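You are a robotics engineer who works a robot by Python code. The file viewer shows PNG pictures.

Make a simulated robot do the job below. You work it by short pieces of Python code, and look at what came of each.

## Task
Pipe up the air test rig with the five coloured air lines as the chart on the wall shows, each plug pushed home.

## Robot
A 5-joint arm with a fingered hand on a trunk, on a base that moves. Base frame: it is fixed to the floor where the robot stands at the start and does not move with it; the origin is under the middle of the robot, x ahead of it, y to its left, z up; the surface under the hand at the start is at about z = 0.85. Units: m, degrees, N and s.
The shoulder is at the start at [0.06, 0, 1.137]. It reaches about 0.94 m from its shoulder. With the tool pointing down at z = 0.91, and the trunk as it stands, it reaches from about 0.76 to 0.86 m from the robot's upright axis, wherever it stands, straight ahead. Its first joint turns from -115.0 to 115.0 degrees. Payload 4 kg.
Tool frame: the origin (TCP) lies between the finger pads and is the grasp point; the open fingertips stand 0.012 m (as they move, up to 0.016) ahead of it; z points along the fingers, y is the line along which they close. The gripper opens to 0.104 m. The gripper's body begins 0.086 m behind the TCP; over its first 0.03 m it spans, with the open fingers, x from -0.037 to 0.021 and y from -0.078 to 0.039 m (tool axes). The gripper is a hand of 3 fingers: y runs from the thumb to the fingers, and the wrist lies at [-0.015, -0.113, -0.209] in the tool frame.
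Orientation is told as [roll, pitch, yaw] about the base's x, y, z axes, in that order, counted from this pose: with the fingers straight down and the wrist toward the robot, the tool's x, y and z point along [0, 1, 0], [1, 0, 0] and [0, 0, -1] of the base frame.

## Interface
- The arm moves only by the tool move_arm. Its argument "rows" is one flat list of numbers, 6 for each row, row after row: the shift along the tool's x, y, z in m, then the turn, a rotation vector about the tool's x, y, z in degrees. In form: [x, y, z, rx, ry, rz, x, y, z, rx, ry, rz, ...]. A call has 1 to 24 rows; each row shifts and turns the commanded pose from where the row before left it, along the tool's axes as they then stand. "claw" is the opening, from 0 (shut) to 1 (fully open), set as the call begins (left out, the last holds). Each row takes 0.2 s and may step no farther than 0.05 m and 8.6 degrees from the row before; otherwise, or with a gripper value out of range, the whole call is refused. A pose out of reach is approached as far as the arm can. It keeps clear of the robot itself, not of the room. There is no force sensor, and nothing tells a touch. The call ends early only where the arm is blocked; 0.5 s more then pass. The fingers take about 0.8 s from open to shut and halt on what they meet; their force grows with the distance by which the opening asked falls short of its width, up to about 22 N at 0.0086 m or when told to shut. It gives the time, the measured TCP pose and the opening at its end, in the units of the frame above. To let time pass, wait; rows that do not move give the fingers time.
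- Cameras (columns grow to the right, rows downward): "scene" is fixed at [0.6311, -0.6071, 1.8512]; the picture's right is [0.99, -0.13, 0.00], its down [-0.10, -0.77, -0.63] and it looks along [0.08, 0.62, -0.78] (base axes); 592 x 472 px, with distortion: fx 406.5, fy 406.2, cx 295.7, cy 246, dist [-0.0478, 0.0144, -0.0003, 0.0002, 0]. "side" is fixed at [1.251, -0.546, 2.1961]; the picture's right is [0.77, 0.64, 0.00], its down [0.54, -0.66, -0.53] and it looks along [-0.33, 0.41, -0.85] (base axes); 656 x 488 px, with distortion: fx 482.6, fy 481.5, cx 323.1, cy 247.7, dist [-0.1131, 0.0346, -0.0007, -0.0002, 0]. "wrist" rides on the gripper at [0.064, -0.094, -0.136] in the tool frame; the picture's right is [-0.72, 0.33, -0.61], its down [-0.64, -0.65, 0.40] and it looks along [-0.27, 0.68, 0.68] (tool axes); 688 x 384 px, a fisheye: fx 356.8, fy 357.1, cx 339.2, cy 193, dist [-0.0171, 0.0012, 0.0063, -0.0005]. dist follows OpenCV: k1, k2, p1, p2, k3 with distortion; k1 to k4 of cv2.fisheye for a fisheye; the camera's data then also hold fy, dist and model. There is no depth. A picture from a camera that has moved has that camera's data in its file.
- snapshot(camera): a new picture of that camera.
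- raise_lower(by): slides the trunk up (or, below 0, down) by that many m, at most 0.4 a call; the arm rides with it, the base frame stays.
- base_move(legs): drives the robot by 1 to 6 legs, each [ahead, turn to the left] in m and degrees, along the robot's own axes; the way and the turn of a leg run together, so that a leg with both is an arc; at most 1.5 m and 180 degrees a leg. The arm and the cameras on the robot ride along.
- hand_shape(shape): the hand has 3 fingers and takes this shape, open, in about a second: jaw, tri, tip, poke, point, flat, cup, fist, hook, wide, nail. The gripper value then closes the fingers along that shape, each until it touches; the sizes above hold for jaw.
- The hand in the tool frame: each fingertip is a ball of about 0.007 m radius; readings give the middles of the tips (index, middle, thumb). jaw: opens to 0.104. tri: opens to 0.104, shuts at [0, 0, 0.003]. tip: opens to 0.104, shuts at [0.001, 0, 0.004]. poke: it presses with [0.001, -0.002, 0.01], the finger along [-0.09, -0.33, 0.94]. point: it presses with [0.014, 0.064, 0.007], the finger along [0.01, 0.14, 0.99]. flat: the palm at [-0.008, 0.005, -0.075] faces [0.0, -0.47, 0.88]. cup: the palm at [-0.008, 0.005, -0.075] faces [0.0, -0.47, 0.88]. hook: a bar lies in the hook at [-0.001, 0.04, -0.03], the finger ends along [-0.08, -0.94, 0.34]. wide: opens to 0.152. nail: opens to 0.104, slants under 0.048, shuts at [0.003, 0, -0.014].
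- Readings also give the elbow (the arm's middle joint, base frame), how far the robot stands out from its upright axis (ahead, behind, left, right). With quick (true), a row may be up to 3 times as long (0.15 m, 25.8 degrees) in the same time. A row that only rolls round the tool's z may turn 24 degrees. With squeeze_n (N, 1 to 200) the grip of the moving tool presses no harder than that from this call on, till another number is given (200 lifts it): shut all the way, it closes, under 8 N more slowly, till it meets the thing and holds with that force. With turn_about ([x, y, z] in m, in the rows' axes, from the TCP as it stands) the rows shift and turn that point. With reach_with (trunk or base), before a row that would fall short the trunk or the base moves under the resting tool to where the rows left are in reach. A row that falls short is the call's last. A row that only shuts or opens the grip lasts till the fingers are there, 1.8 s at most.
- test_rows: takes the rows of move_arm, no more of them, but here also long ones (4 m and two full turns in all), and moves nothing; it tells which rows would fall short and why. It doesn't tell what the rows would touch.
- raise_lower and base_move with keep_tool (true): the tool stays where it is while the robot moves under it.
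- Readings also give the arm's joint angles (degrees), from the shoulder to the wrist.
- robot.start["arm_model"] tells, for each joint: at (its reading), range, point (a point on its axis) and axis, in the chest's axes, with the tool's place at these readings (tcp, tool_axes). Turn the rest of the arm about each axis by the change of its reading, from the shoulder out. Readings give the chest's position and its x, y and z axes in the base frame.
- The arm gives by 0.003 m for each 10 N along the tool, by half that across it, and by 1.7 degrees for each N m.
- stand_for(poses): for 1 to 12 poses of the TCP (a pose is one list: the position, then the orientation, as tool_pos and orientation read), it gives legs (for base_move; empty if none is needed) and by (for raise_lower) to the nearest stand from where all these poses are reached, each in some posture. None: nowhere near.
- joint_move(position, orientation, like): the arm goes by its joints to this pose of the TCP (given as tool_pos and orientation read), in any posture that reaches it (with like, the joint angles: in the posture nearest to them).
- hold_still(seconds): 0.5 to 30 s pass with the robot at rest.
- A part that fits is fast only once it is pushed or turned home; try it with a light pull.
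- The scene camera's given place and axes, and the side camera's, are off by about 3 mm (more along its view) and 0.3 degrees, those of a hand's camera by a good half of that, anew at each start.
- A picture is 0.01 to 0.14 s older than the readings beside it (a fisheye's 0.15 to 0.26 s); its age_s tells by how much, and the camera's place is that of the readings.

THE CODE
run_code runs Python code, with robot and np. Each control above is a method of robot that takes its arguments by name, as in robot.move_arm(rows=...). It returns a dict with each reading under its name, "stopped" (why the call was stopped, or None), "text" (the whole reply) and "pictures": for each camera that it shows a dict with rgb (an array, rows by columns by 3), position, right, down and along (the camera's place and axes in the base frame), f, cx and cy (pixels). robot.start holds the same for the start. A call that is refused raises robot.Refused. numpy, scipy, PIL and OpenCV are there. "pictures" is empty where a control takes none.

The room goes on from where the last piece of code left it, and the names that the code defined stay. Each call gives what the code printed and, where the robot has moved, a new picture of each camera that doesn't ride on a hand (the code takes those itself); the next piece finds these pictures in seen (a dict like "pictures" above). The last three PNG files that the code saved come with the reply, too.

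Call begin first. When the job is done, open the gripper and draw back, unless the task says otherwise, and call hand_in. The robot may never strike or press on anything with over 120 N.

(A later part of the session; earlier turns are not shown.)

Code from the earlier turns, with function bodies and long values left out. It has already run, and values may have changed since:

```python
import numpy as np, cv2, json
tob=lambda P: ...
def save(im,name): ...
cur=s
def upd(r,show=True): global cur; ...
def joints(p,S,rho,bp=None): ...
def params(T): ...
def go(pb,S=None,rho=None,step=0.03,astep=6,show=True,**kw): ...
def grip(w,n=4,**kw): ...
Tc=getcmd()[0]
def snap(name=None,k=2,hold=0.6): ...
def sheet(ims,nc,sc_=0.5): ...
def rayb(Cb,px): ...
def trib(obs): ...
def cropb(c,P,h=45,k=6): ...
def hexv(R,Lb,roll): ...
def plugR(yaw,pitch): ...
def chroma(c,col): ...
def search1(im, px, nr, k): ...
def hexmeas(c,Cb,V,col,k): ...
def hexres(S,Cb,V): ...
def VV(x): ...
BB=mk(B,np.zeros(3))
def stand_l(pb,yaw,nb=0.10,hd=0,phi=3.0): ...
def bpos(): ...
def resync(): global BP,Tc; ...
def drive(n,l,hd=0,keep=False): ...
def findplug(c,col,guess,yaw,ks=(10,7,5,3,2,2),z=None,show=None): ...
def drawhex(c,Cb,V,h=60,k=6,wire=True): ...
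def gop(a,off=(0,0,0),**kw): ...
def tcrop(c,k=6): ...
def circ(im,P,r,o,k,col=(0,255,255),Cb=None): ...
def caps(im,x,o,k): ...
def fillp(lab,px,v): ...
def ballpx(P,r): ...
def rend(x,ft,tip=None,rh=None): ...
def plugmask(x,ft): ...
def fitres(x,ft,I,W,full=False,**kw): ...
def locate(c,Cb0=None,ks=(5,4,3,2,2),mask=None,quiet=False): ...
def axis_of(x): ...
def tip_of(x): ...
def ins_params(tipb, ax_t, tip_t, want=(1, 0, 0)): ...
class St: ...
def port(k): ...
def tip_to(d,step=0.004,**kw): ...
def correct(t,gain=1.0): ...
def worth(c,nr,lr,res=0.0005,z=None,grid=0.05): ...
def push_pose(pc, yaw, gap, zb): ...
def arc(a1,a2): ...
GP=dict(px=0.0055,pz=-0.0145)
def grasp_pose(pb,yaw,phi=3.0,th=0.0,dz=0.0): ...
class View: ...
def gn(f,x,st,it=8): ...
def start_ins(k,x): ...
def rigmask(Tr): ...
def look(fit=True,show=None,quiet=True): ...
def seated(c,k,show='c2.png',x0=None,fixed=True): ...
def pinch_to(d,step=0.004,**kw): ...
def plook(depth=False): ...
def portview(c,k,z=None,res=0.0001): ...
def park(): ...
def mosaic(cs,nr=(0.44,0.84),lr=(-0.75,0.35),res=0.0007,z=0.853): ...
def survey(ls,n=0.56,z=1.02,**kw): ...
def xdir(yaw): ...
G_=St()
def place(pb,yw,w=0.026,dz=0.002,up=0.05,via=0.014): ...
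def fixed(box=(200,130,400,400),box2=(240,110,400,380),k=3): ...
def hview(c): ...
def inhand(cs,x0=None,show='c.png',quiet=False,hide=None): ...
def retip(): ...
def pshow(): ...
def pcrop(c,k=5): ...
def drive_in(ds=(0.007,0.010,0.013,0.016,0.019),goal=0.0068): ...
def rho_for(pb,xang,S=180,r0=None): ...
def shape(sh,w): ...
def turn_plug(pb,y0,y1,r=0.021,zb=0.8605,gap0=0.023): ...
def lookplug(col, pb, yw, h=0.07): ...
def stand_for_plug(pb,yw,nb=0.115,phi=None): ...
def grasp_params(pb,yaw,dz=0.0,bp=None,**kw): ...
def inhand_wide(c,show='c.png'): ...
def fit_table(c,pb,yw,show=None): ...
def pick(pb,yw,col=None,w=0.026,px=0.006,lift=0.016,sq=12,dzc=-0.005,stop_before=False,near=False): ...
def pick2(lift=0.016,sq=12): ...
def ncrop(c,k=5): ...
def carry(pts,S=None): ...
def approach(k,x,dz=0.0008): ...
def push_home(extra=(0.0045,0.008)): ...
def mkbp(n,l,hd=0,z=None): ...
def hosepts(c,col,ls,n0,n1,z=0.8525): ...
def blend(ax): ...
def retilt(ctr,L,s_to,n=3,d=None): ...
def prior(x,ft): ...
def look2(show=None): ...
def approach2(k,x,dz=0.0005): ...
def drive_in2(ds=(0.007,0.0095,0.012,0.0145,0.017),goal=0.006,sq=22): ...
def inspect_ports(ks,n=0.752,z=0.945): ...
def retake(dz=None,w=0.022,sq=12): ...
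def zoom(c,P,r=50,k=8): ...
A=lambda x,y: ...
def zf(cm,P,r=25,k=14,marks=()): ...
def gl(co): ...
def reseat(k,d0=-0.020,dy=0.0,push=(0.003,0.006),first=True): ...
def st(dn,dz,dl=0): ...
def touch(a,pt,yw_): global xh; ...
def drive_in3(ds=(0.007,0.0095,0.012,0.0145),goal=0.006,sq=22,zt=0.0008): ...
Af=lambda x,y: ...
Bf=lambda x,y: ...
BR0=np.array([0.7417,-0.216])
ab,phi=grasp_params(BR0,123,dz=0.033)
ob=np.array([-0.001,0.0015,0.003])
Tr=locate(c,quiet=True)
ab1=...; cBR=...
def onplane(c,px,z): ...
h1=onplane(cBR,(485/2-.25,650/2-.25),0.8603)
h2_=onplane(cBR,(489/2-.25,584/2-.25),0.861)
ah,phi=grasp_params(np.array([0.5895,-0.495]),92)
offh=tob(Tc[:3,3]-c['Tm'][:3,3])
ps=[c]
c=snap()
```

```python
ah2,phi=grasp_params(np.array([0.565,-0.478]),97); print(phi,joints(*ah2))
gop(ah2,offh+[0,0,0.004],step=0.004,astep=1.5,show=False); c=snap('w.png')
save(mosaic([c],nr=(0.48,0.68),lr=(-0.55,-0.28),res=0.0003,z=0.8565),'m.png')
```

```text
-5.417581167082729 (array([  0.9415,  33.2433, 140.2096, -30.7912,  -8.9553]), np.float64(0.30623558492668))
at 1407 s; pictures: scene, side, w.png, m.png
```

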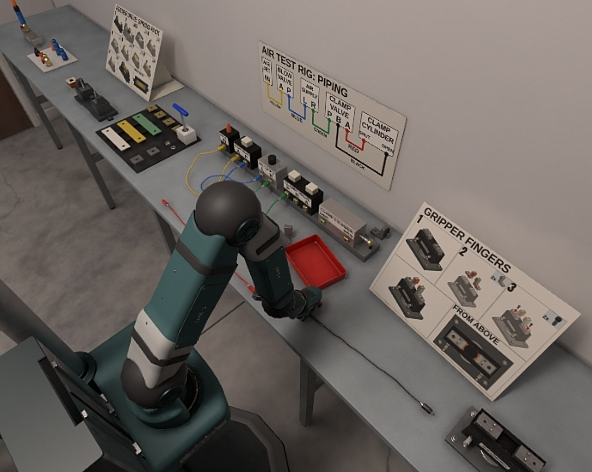

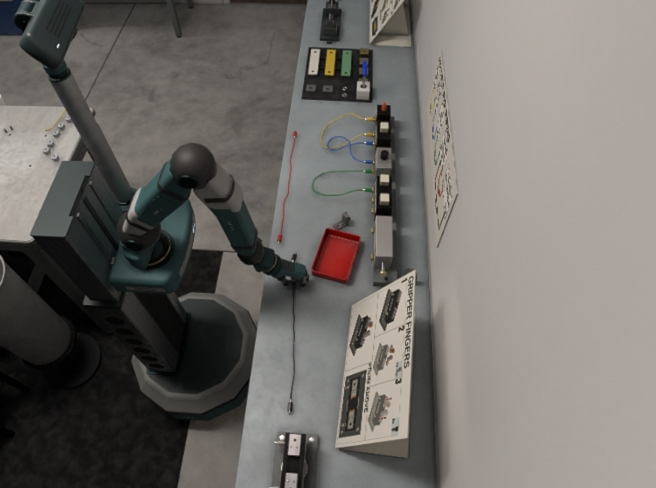

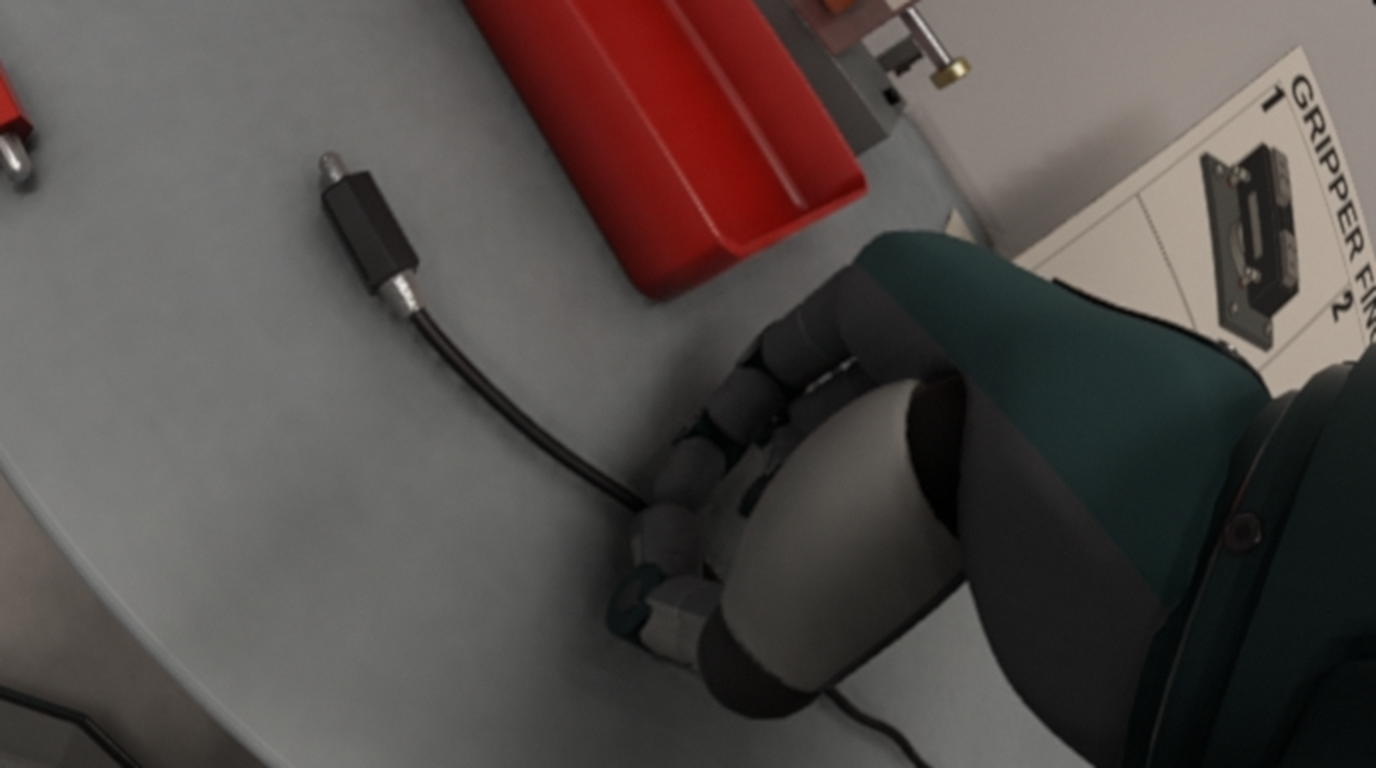

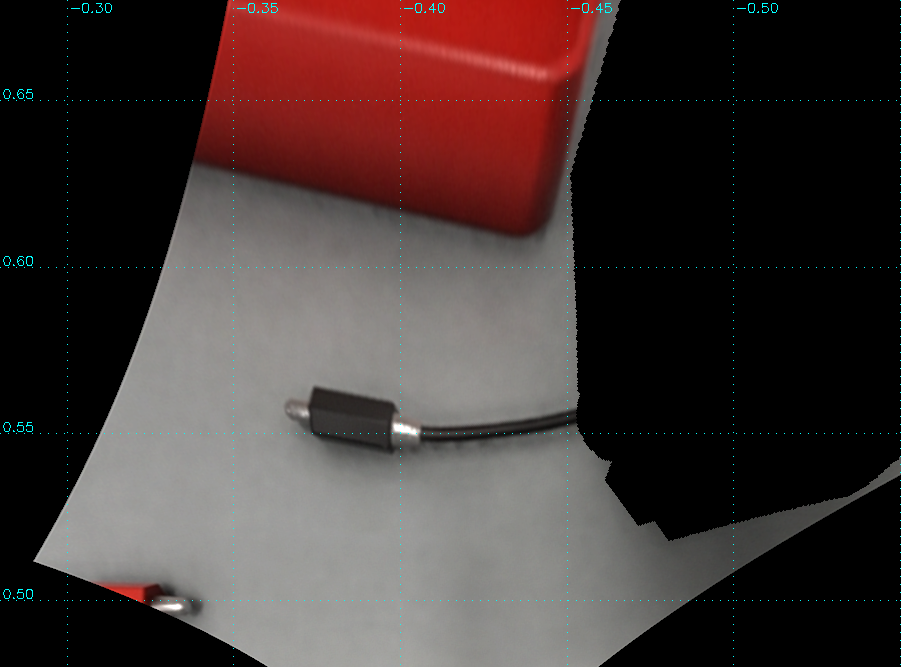

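```python
import inspect
gop(ah2,offh+[0,0,0.001],step=0.003,show=False); grip(0.016,squeeze_n=200)
gop(ah2,offh+[0,0,0.012],step=0.005,show=False); c=snap(); print(cur['opening'])
gop(ah2,offh+[0,0,0.07],step=0.015,show=False); c2=snap('w.png')
save(ncrop(c),'c.png'); print(tob(Tc[:3,3]),params(Tc)[1:])
```

```text
open 0.0159 [[0.0036, 0.0148, -0.0139], [-0.0089, -0.0041, -0.0474], [0.0016, -0.0163, -0.0146]]
0.0159
[ 0.5662 -0.4814  0.9148] (np.float64(142.6616824498268), np.float64(-8.955349017154008))
at 1413 s; pictures: scene, side, w.png, c.png
```

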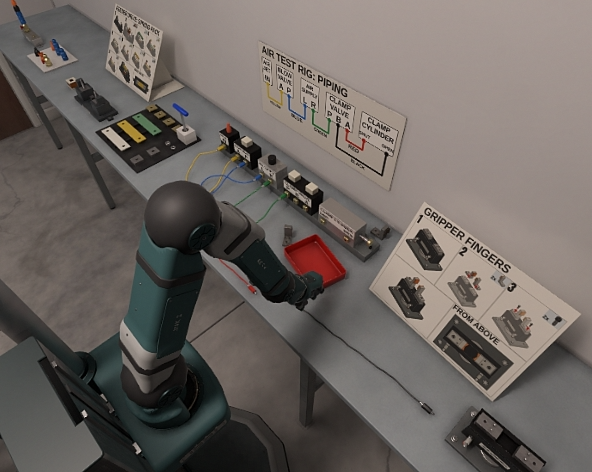

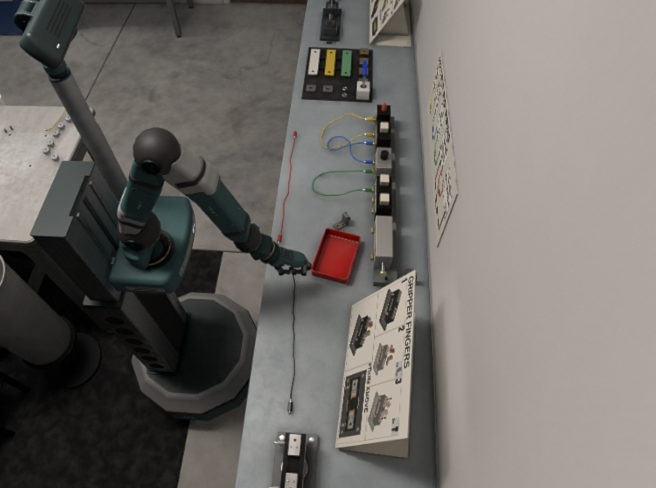

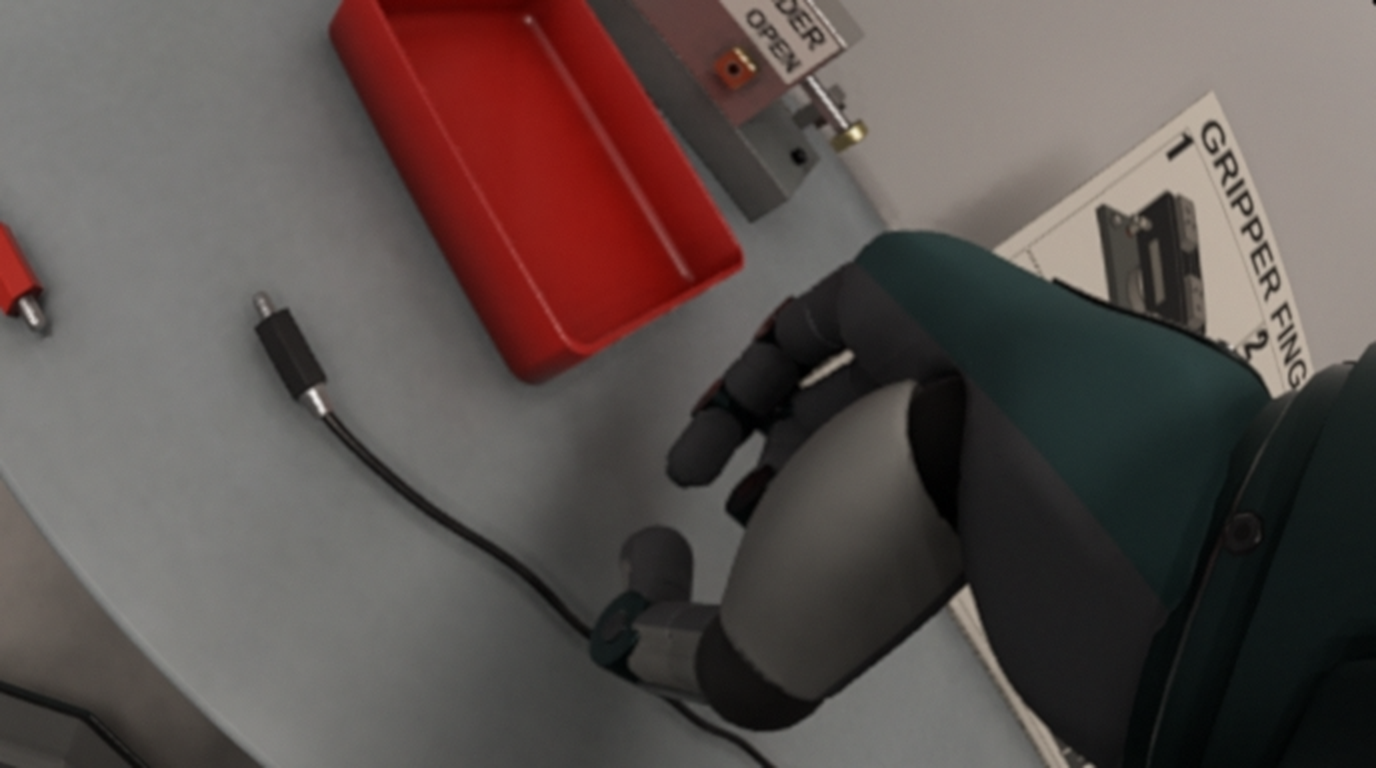

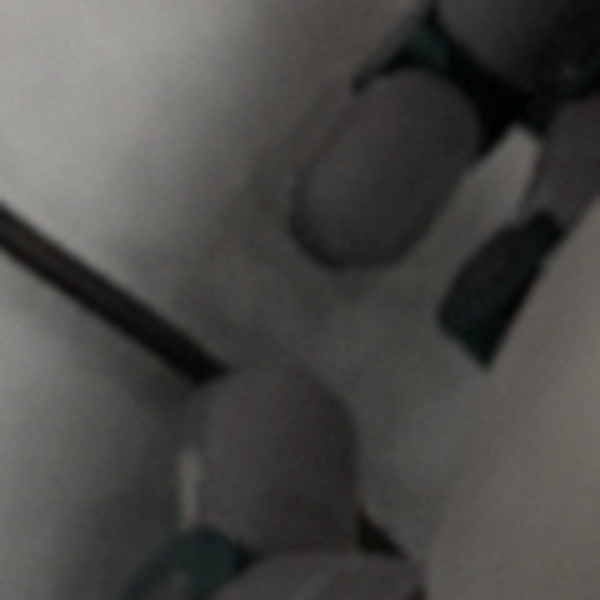

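```python
c=c2
pb,yw=findplug(c,'black',(0.554,-0.386),80,show='c.png'); pb,yw,_=fit_table(c,pb,yw,'c2.png'); print(pb,yw)
GP['px']=0.0065
for nb in (0.08,0.098,0.115):
    for ph in (6,10): print(nb,ph,stand_for_plug(pb,yw,nb,ph))
a,phi=grasp_params(pb,yw); print(phi,a,joints(*a), bpos())
```

```text
plug black [ 0.5556 -0.3852] 79.0 res 0.18 78
[ 0.5554 -0.3854] 79.33409303731264
0.08 6 -0.3911782442748505
0.08 10 -0.43037158591490954
0.098 6 -0.3920486961993046
0.098 10 -0.42964525177489016
0.115 6 -0.3928707896835112
0.115 10 -0.4289592695315385
16.883724063404145 (array([0.6768, 0.0057, 0.8432]), np.float64(139.83687003286832), np.float64(26.763149103803816)) (array([ -9.6115,  35.8316, 142.5035, -38.4982,  26.7631]), np.float64(0.2936351793024558)) [ 0.0976 -0.491   0.8   ]
at 1413 s; pictures: c.png, c2.png
```

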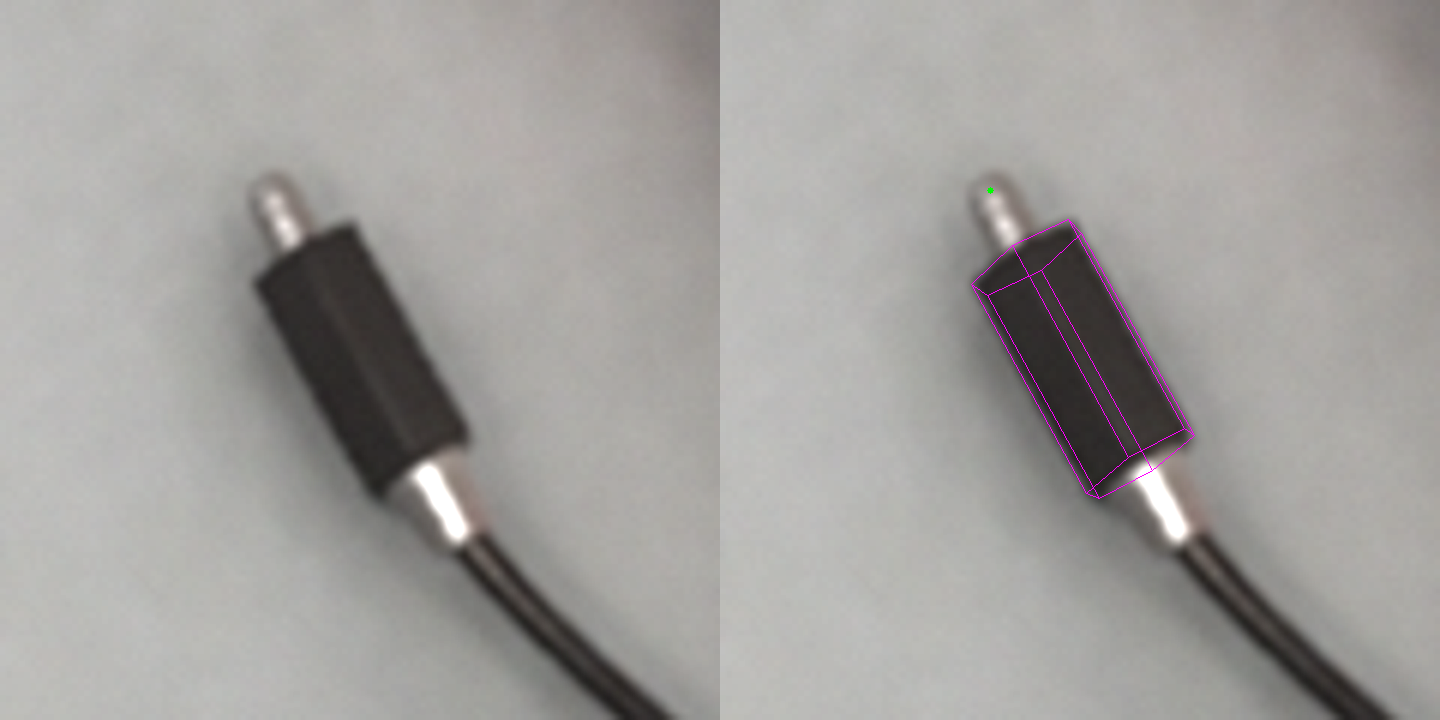

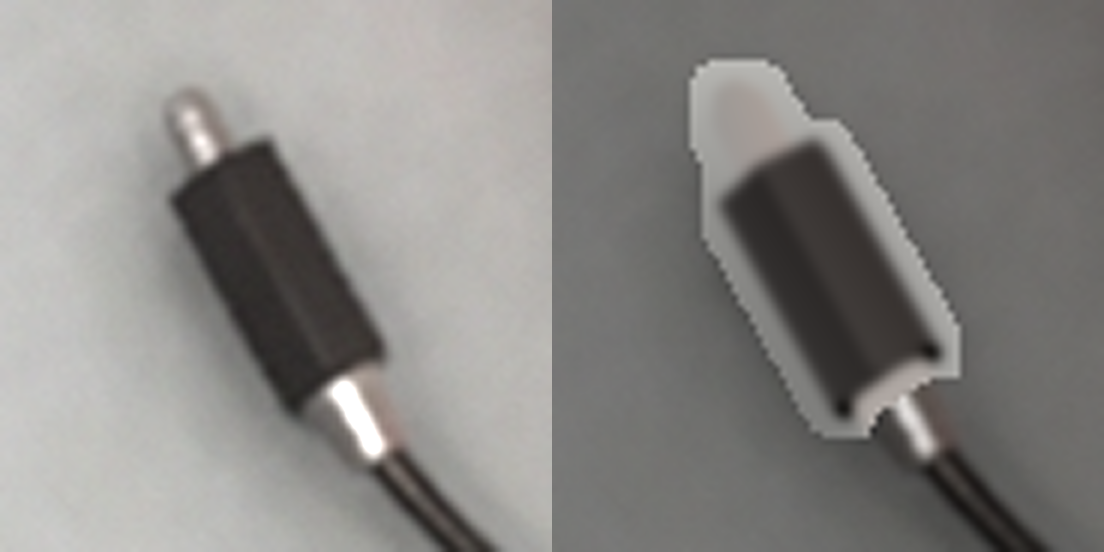

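```python
park(); drive(0.098,-0.40); print(bpos())
pick(pb,yw,'black',w=0.026,px=0.0065,stop_before=True); save(ncrop(G_.pics[0]),'c.png'); snap('w.png')
```

```text
t 1425.1 tcp(b) [ 0.5597 -0.4077  1.1219] ori [-0.1, 22.2, 32.3] q [  3.   -0.1 115.3  49.8   0.1] open 0.0159 base(b) [ 0.097  -0.4015] 0.1 chz 1.1376  
[ 0.097  -0.4015  0.1   ]
phi 7.0 joints [  2.  34. 143. -34.  12.]
plug black [ 0.5557 -0.3864] 79.4 res 0.26 84
phi 4.9
near fit [-0.1  0.3] 2.1 off [ 1.1  1.6 -0.2]
at 1431 s; pictures: scene, side, c2.png, c.png, w.png
```

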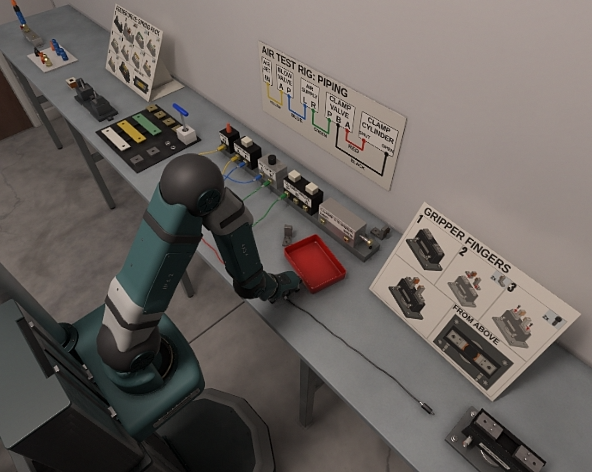

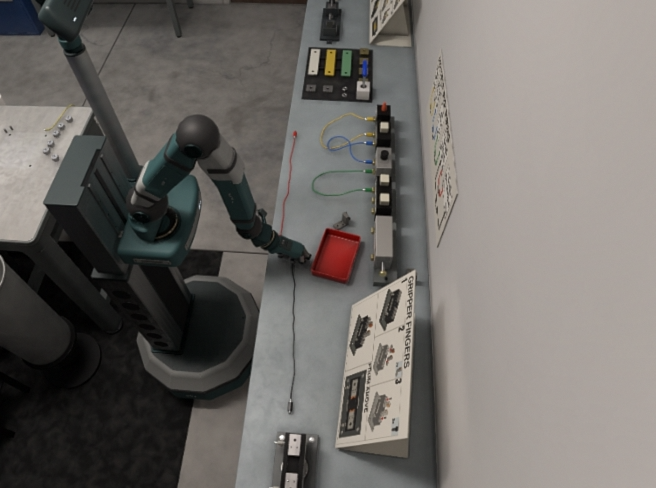

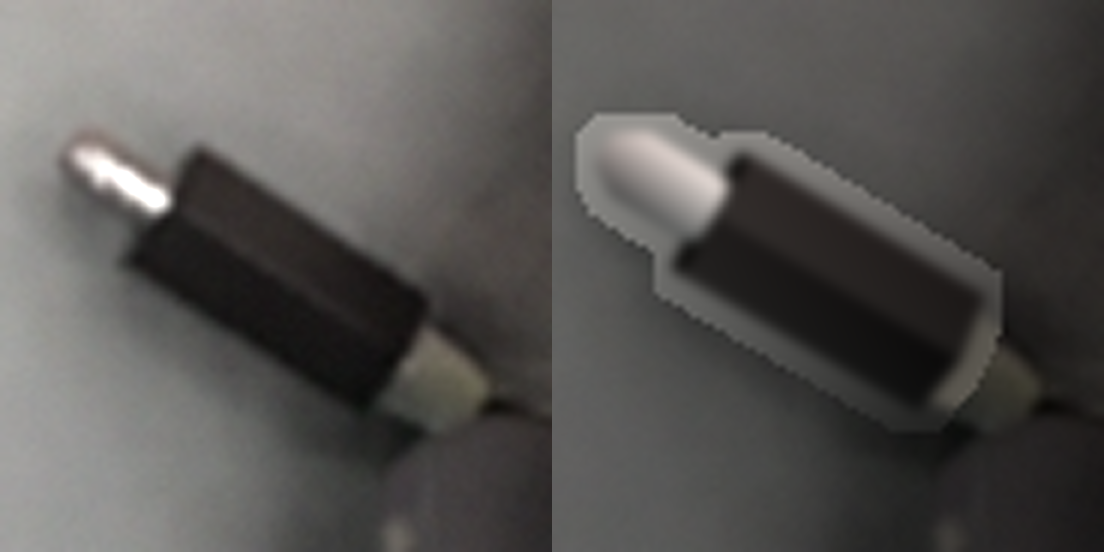

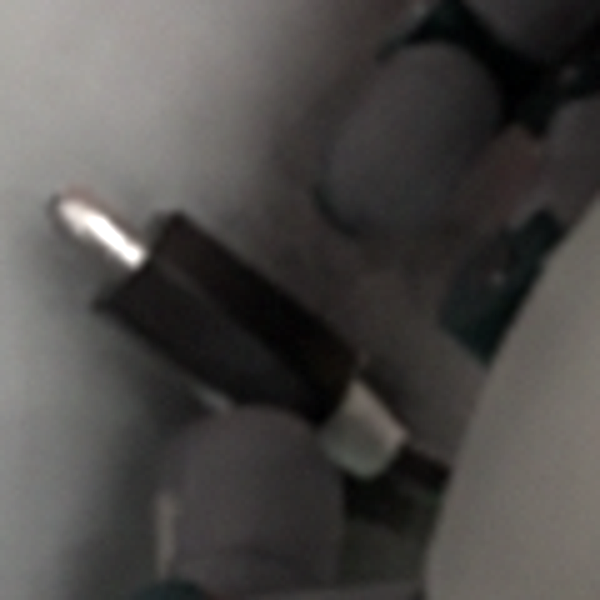

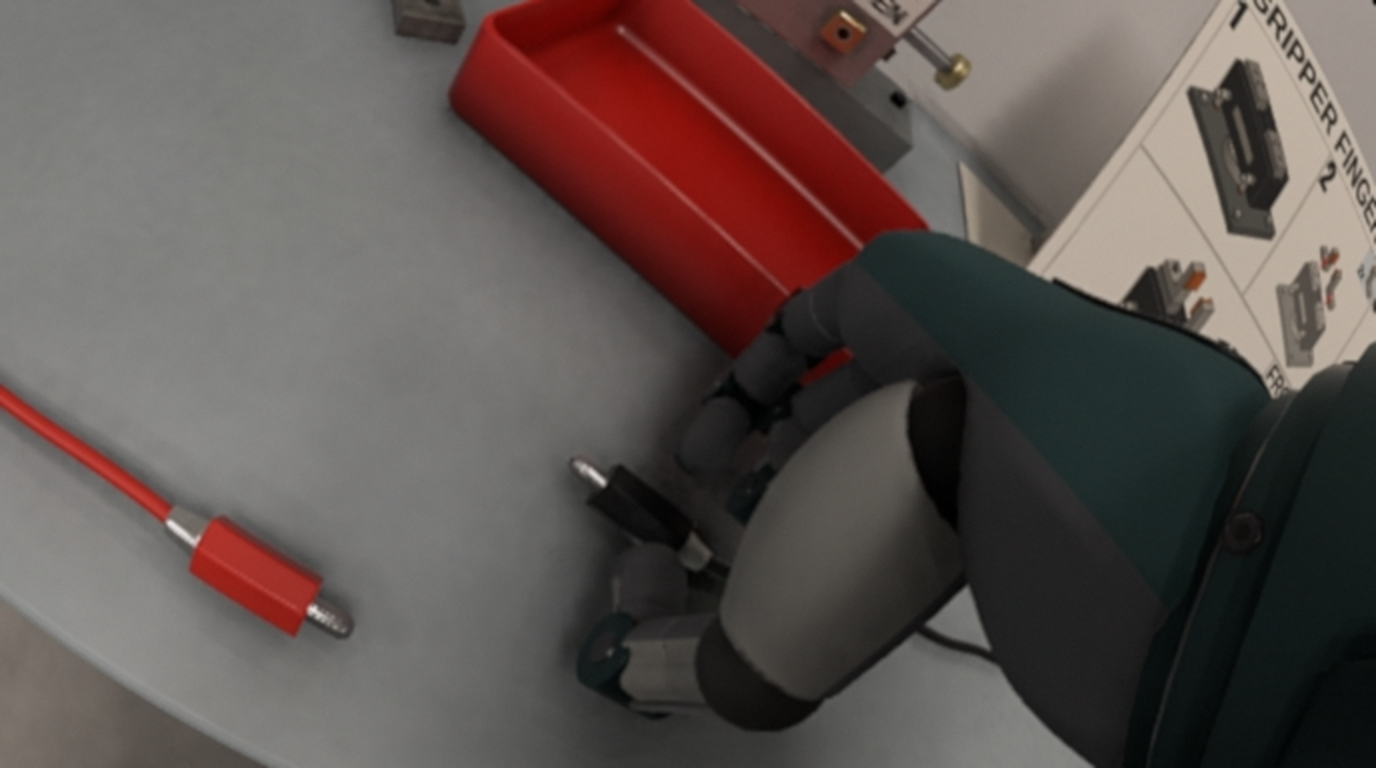

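```python
pick2(); xh=inhand(G_.pics[-1],np.array([0.0068,-0.002,-0.011,0,-0.1,0.05]),show='c2.png')
```

```text
ball z [0.8578 0.8588]
plug in tool [  4.1  -1.  -11.7]
open 0.0117 [[0.0029, 0.0097, -0.0148], [-0.009, -0.0045, -0.0506], [0.0035, -0.0137, -0.0167]]
open 0.0076 [[0.0034, 0.0086, -0.0145], [-0.008, -0.0013, -0.058], [0.0021, -0.0137, -0.0147]]
in hand c [ 4.7 -1.9 -9.5] ang [ -0.  -10.1  13. ] tip [24.6 -1.9 -6. ] cost [4.13] prior [ 0.3  1.3  0.5 -1. ]
at 1437 s; pictures: scene, side, c.png, c2.png
```

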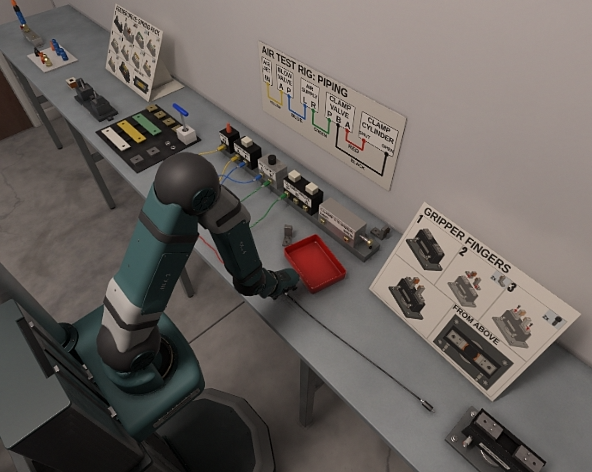

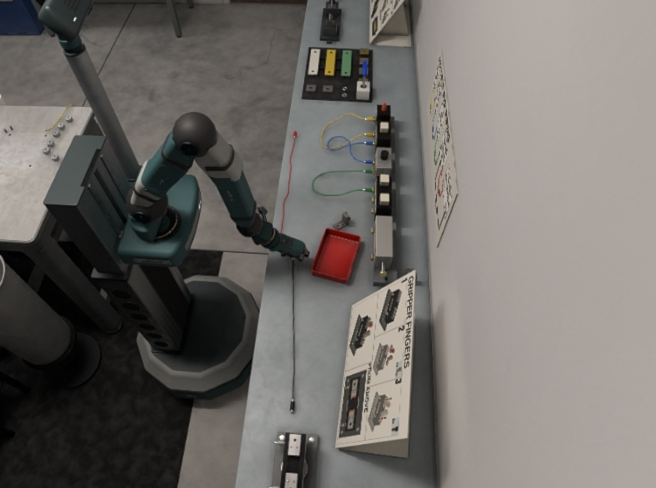

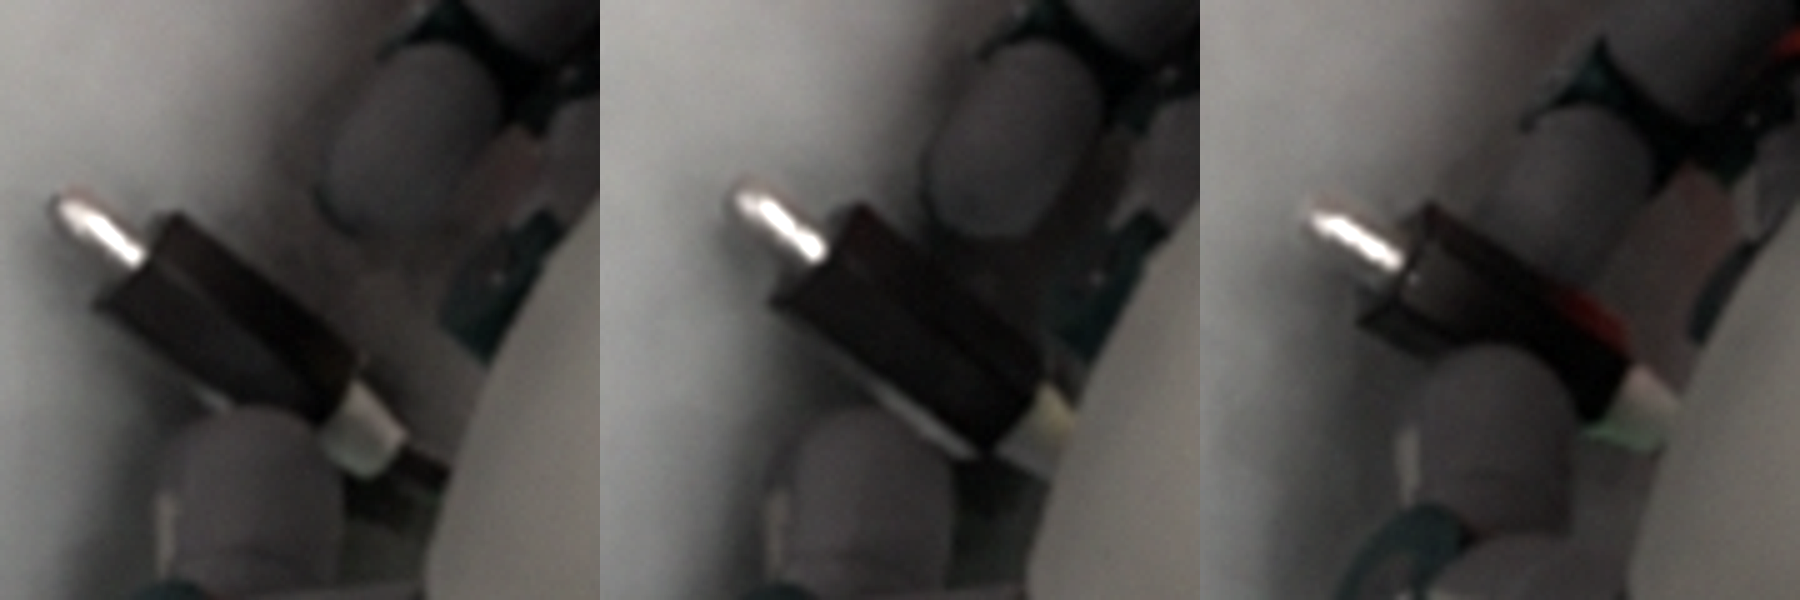

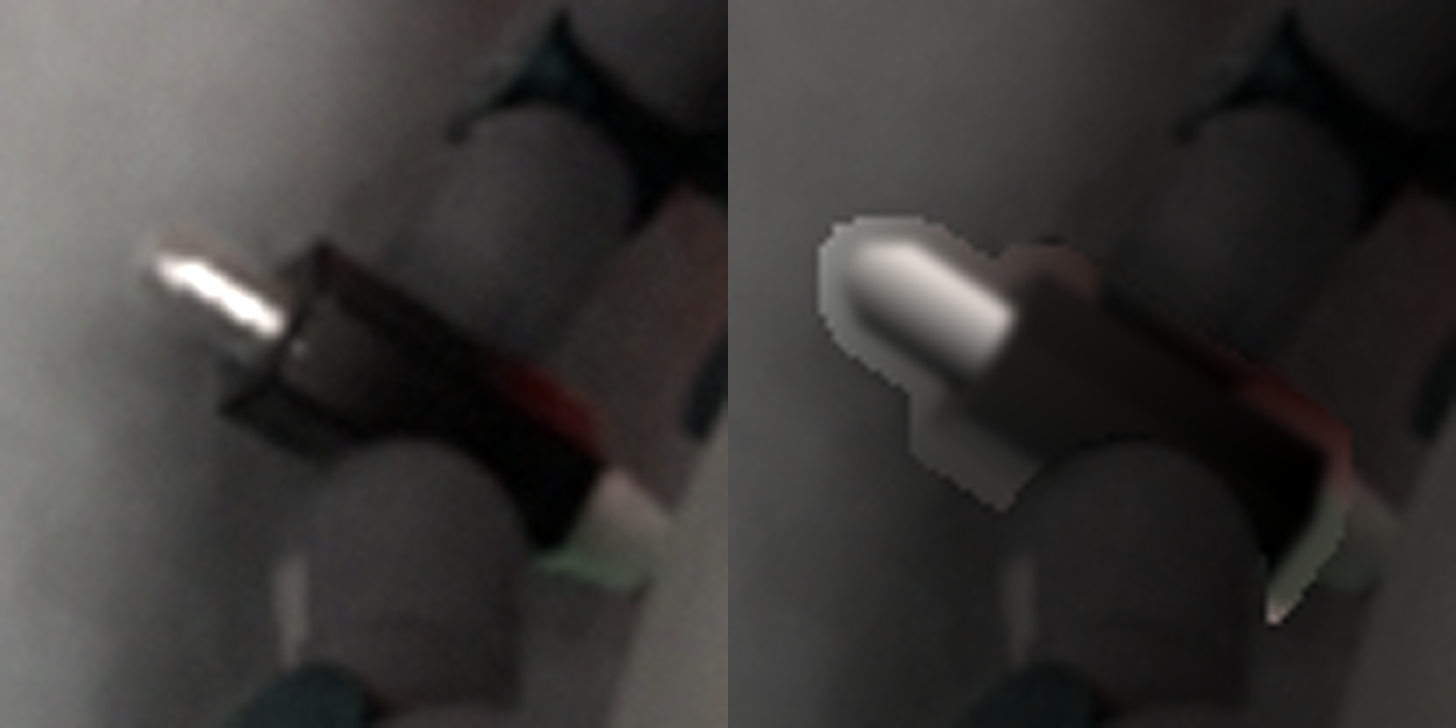

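```python
gop(G_.a,G_.off+[-0.004,0.004,0.035],step=0.008,show=False); c=snap(); print(cur['opening'],cur['fingertips'])
for x0 in ([0.0047,-0.002,-0.011,0,-0.1,0.05],[0.0047,-0.002,-0.011,0,-0.1,0.5],[0.0047,-0.002,-0.0095,0,-0.18,0.9]):
    x=inhand(c,np.array(x0),show='c2.png')
save(np.clip(ncrop(c,8)*1.6,0,255).astype(np.uint8),'c.png')
```

```text
0.0072 [[0.0038, 0.0092, -0.0142], [-0.008, -0.0013, -0.058], [0.0021, -0.0137, -0.0147]]
in hand c [ 4.1 -1.4 -8.8] ang [  3.2 -14.1   8.9] tip [23.7 -0.3 -3.9] cost [5.15] prior [ 1.3  1.8  1.9 -1.4]
in hand c [ 4.4 -1.4 -9. ] ang [  0.7 -10.5   8.7] tip [24.3 -1.2 -5.4] cost [5.15] prior [ 1.3  1.6  0.8 -1.1]
in hand c [ 4.5 -1.9 -9.2] ang [  2.5 -12.5  69.3] tip [24.2 -1.  -4.8] cost [5.15] prior [ 0.4  1.5  1.6 -1.2]
at 1439 s; pictures: scene, side, c2.png, c.png
```

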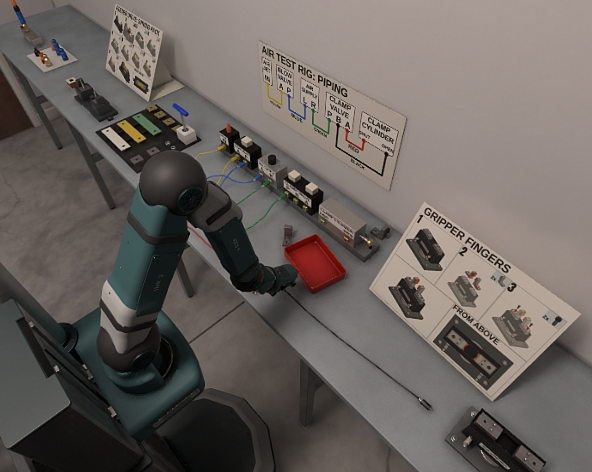

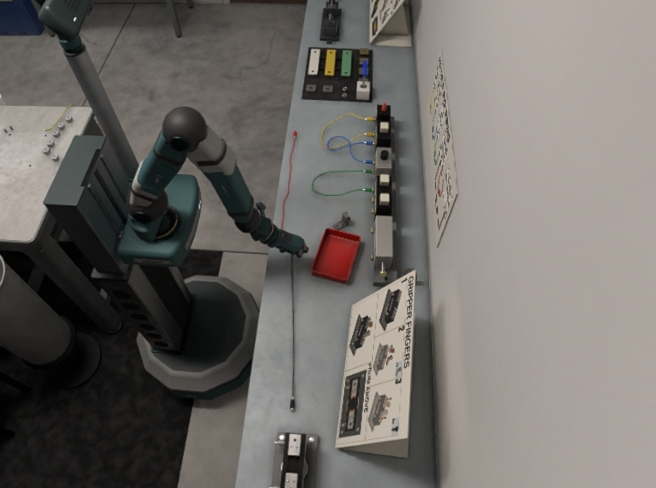

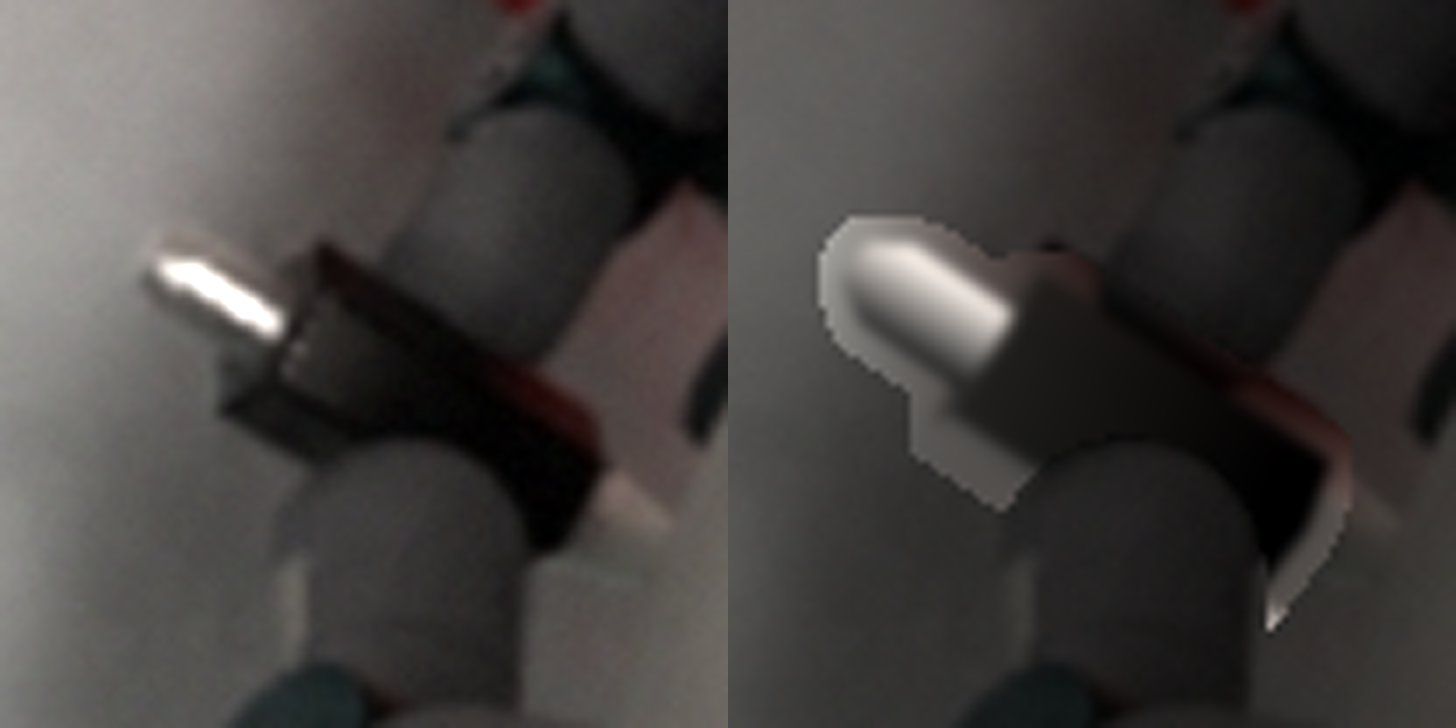

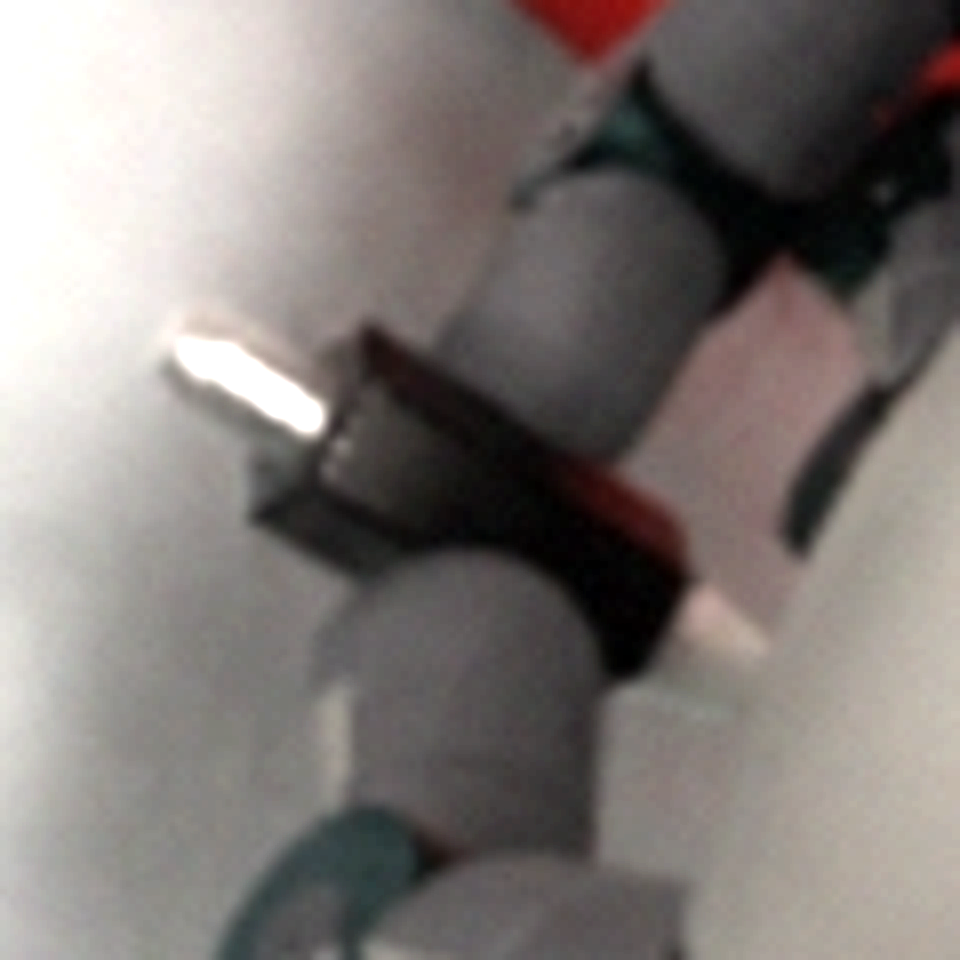

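```python
gop(G_.a,G_.off+[-0.004,0.002,0.012],step=0.008,show=False); gop(G_.a,G_.off+[-0.004,0.002,0.001],step=0.004,show=False); grip(0.026,squeeze_n=200)
gop(G_.a,G_.off+[-0.004,0.002,0.010],step=0.005,show=False)
gop(G_.a,G_.off+[-0.004,0.002,0.024]-xdir(G_.yw)*0.014,step=0.008,show=False); c=snap('w.png')
pb,yw=findplug(c,'black',G_.pb+[-0.004,0.002],G_.yw); pb,yw,_=fit_table(c,pb,yw,'c2.png'); print(pb,yw,grasp_params(pb,yw)[1])
```

```text
open 0.0266 [[0.0015, 0.0201, -0.0139], [-0.0084, -0.0041, -0.048], [0.0021, -0.0213, -0.0153]]
plug black [ 0.5525 -0.3839] 90.9 res 0.11 48
[ 0.5525 -0.3841] 89.05946080728478 0.2254649533155646
at 1445 s; pictures: scene, side, w.png, c2.png
```

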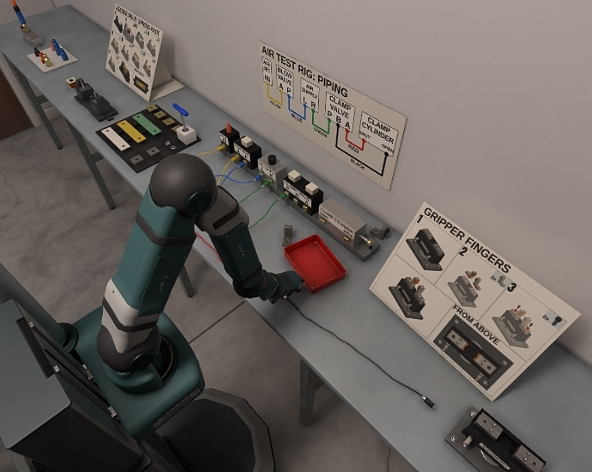

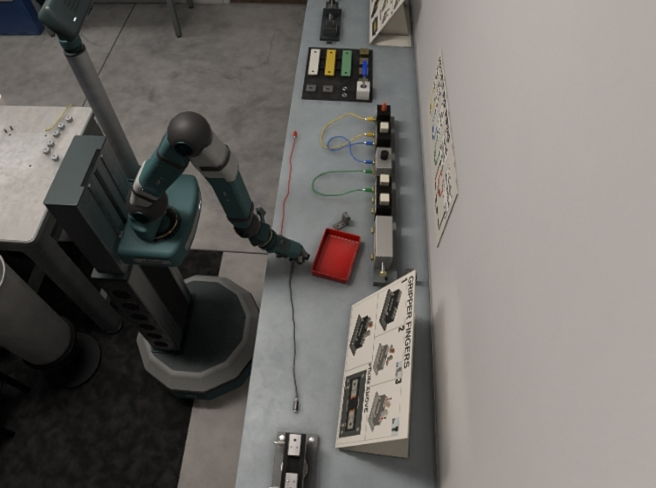

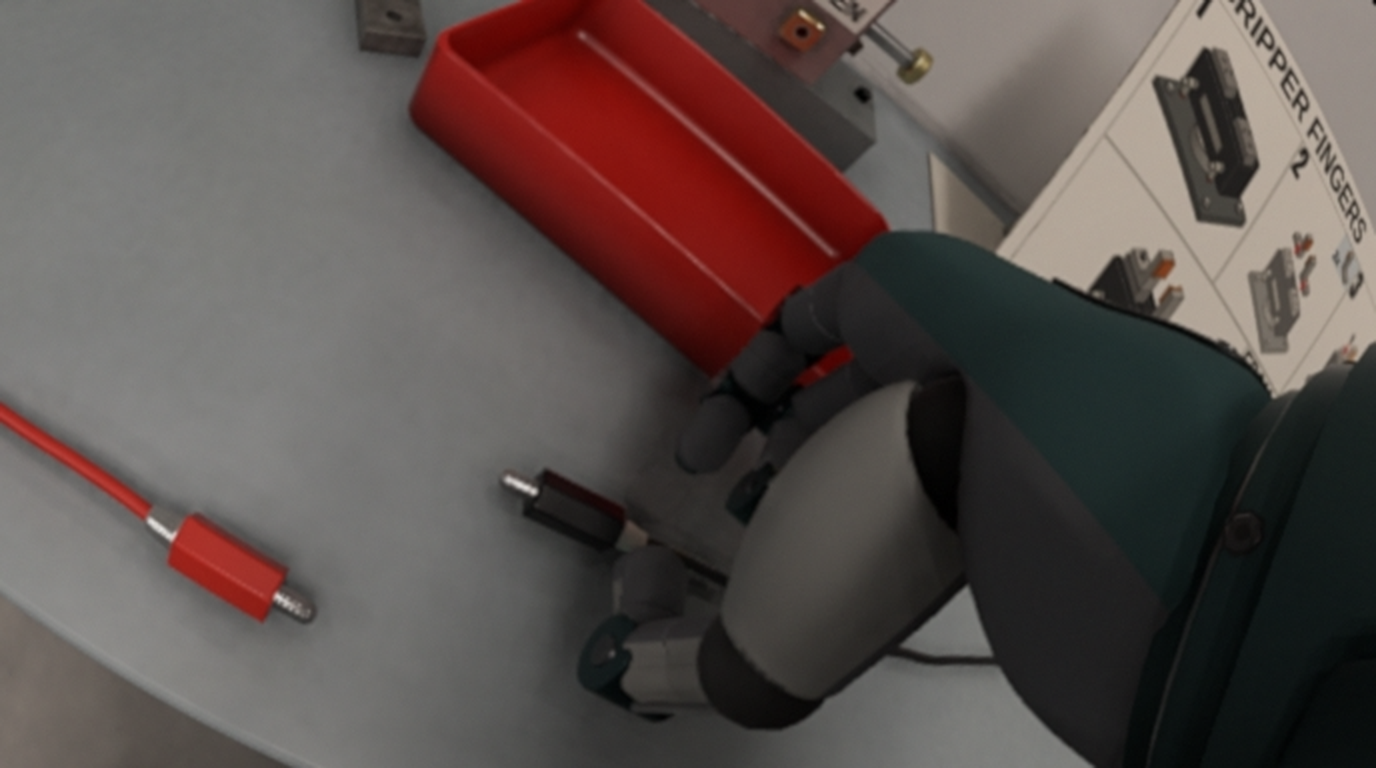

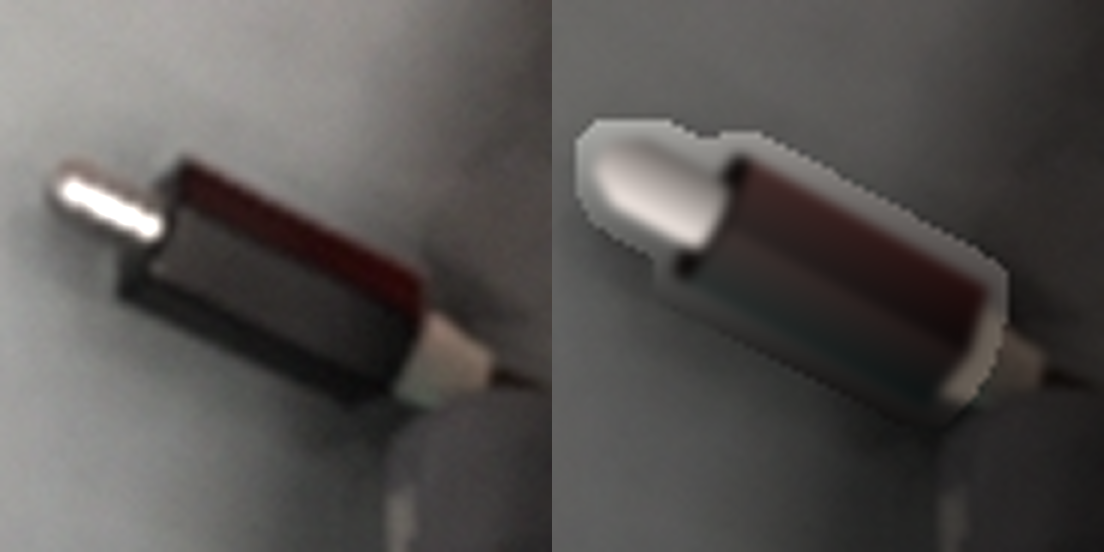

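```python
lb=stand_for_plug(pb,yw,0.098,5); print(lb)
p,S,rho=params(Tc); go(tob(p)+[0,0,0.05],S,rho,show=False)
park(); drive(0.098,lb)
pick(pb,yw,'black',w=0.026,px=0.0075,stop_before=True,dzc=-0.004)
a,off=G_.a,G_.off
gop(a,off+[0,0,-0.004],step=0.004,show=False); c=snap(); G_.pics.append(c); print('ball z',(BB@c['Tm']@np.c_[c['ft'],np.ones(3)].T)[2,[0,2]])
print('plug in tool',(fit_table(c,G_.pb,G_.yw,'c2.png')[2]*1e3).round(1),c['ft']); save(sheet([ncrop(c) for c in G_.pics],2,1.0),'c.png')
```

```text
-0.44849374522853386
t 1458.1 tcp(b) [ 0.5605 -0.4578  1.1217] ori [-0.2, 22.2, 32.6] q [  2.5  -0.1 115.3  49.7  -0.5] open 0.0265 base(b) [ 0.0929 -0.4503] -0.8 chz 1.1371  
phi 5.1 joints [ -7.  33. 141. -32.   8.]
plug black [ 0.5528 -0.3833] 91.3 res 0.09 55
phi 3.6
near fit [0.5 0.4] 2.8 off [-1.3  1.1 -0.8]
ball z [0.8586 0.8601]
plug in tool [  8.    1.1 -10.3] [[ 0.0025  0.0198 -0.0138]
 [-0.0084 -0.0041 -0.048 ]
 [ 0.0021 -0.0213 -0.0153]]
at 1466 s; pictures: scene, side, c2.png, c.png
```

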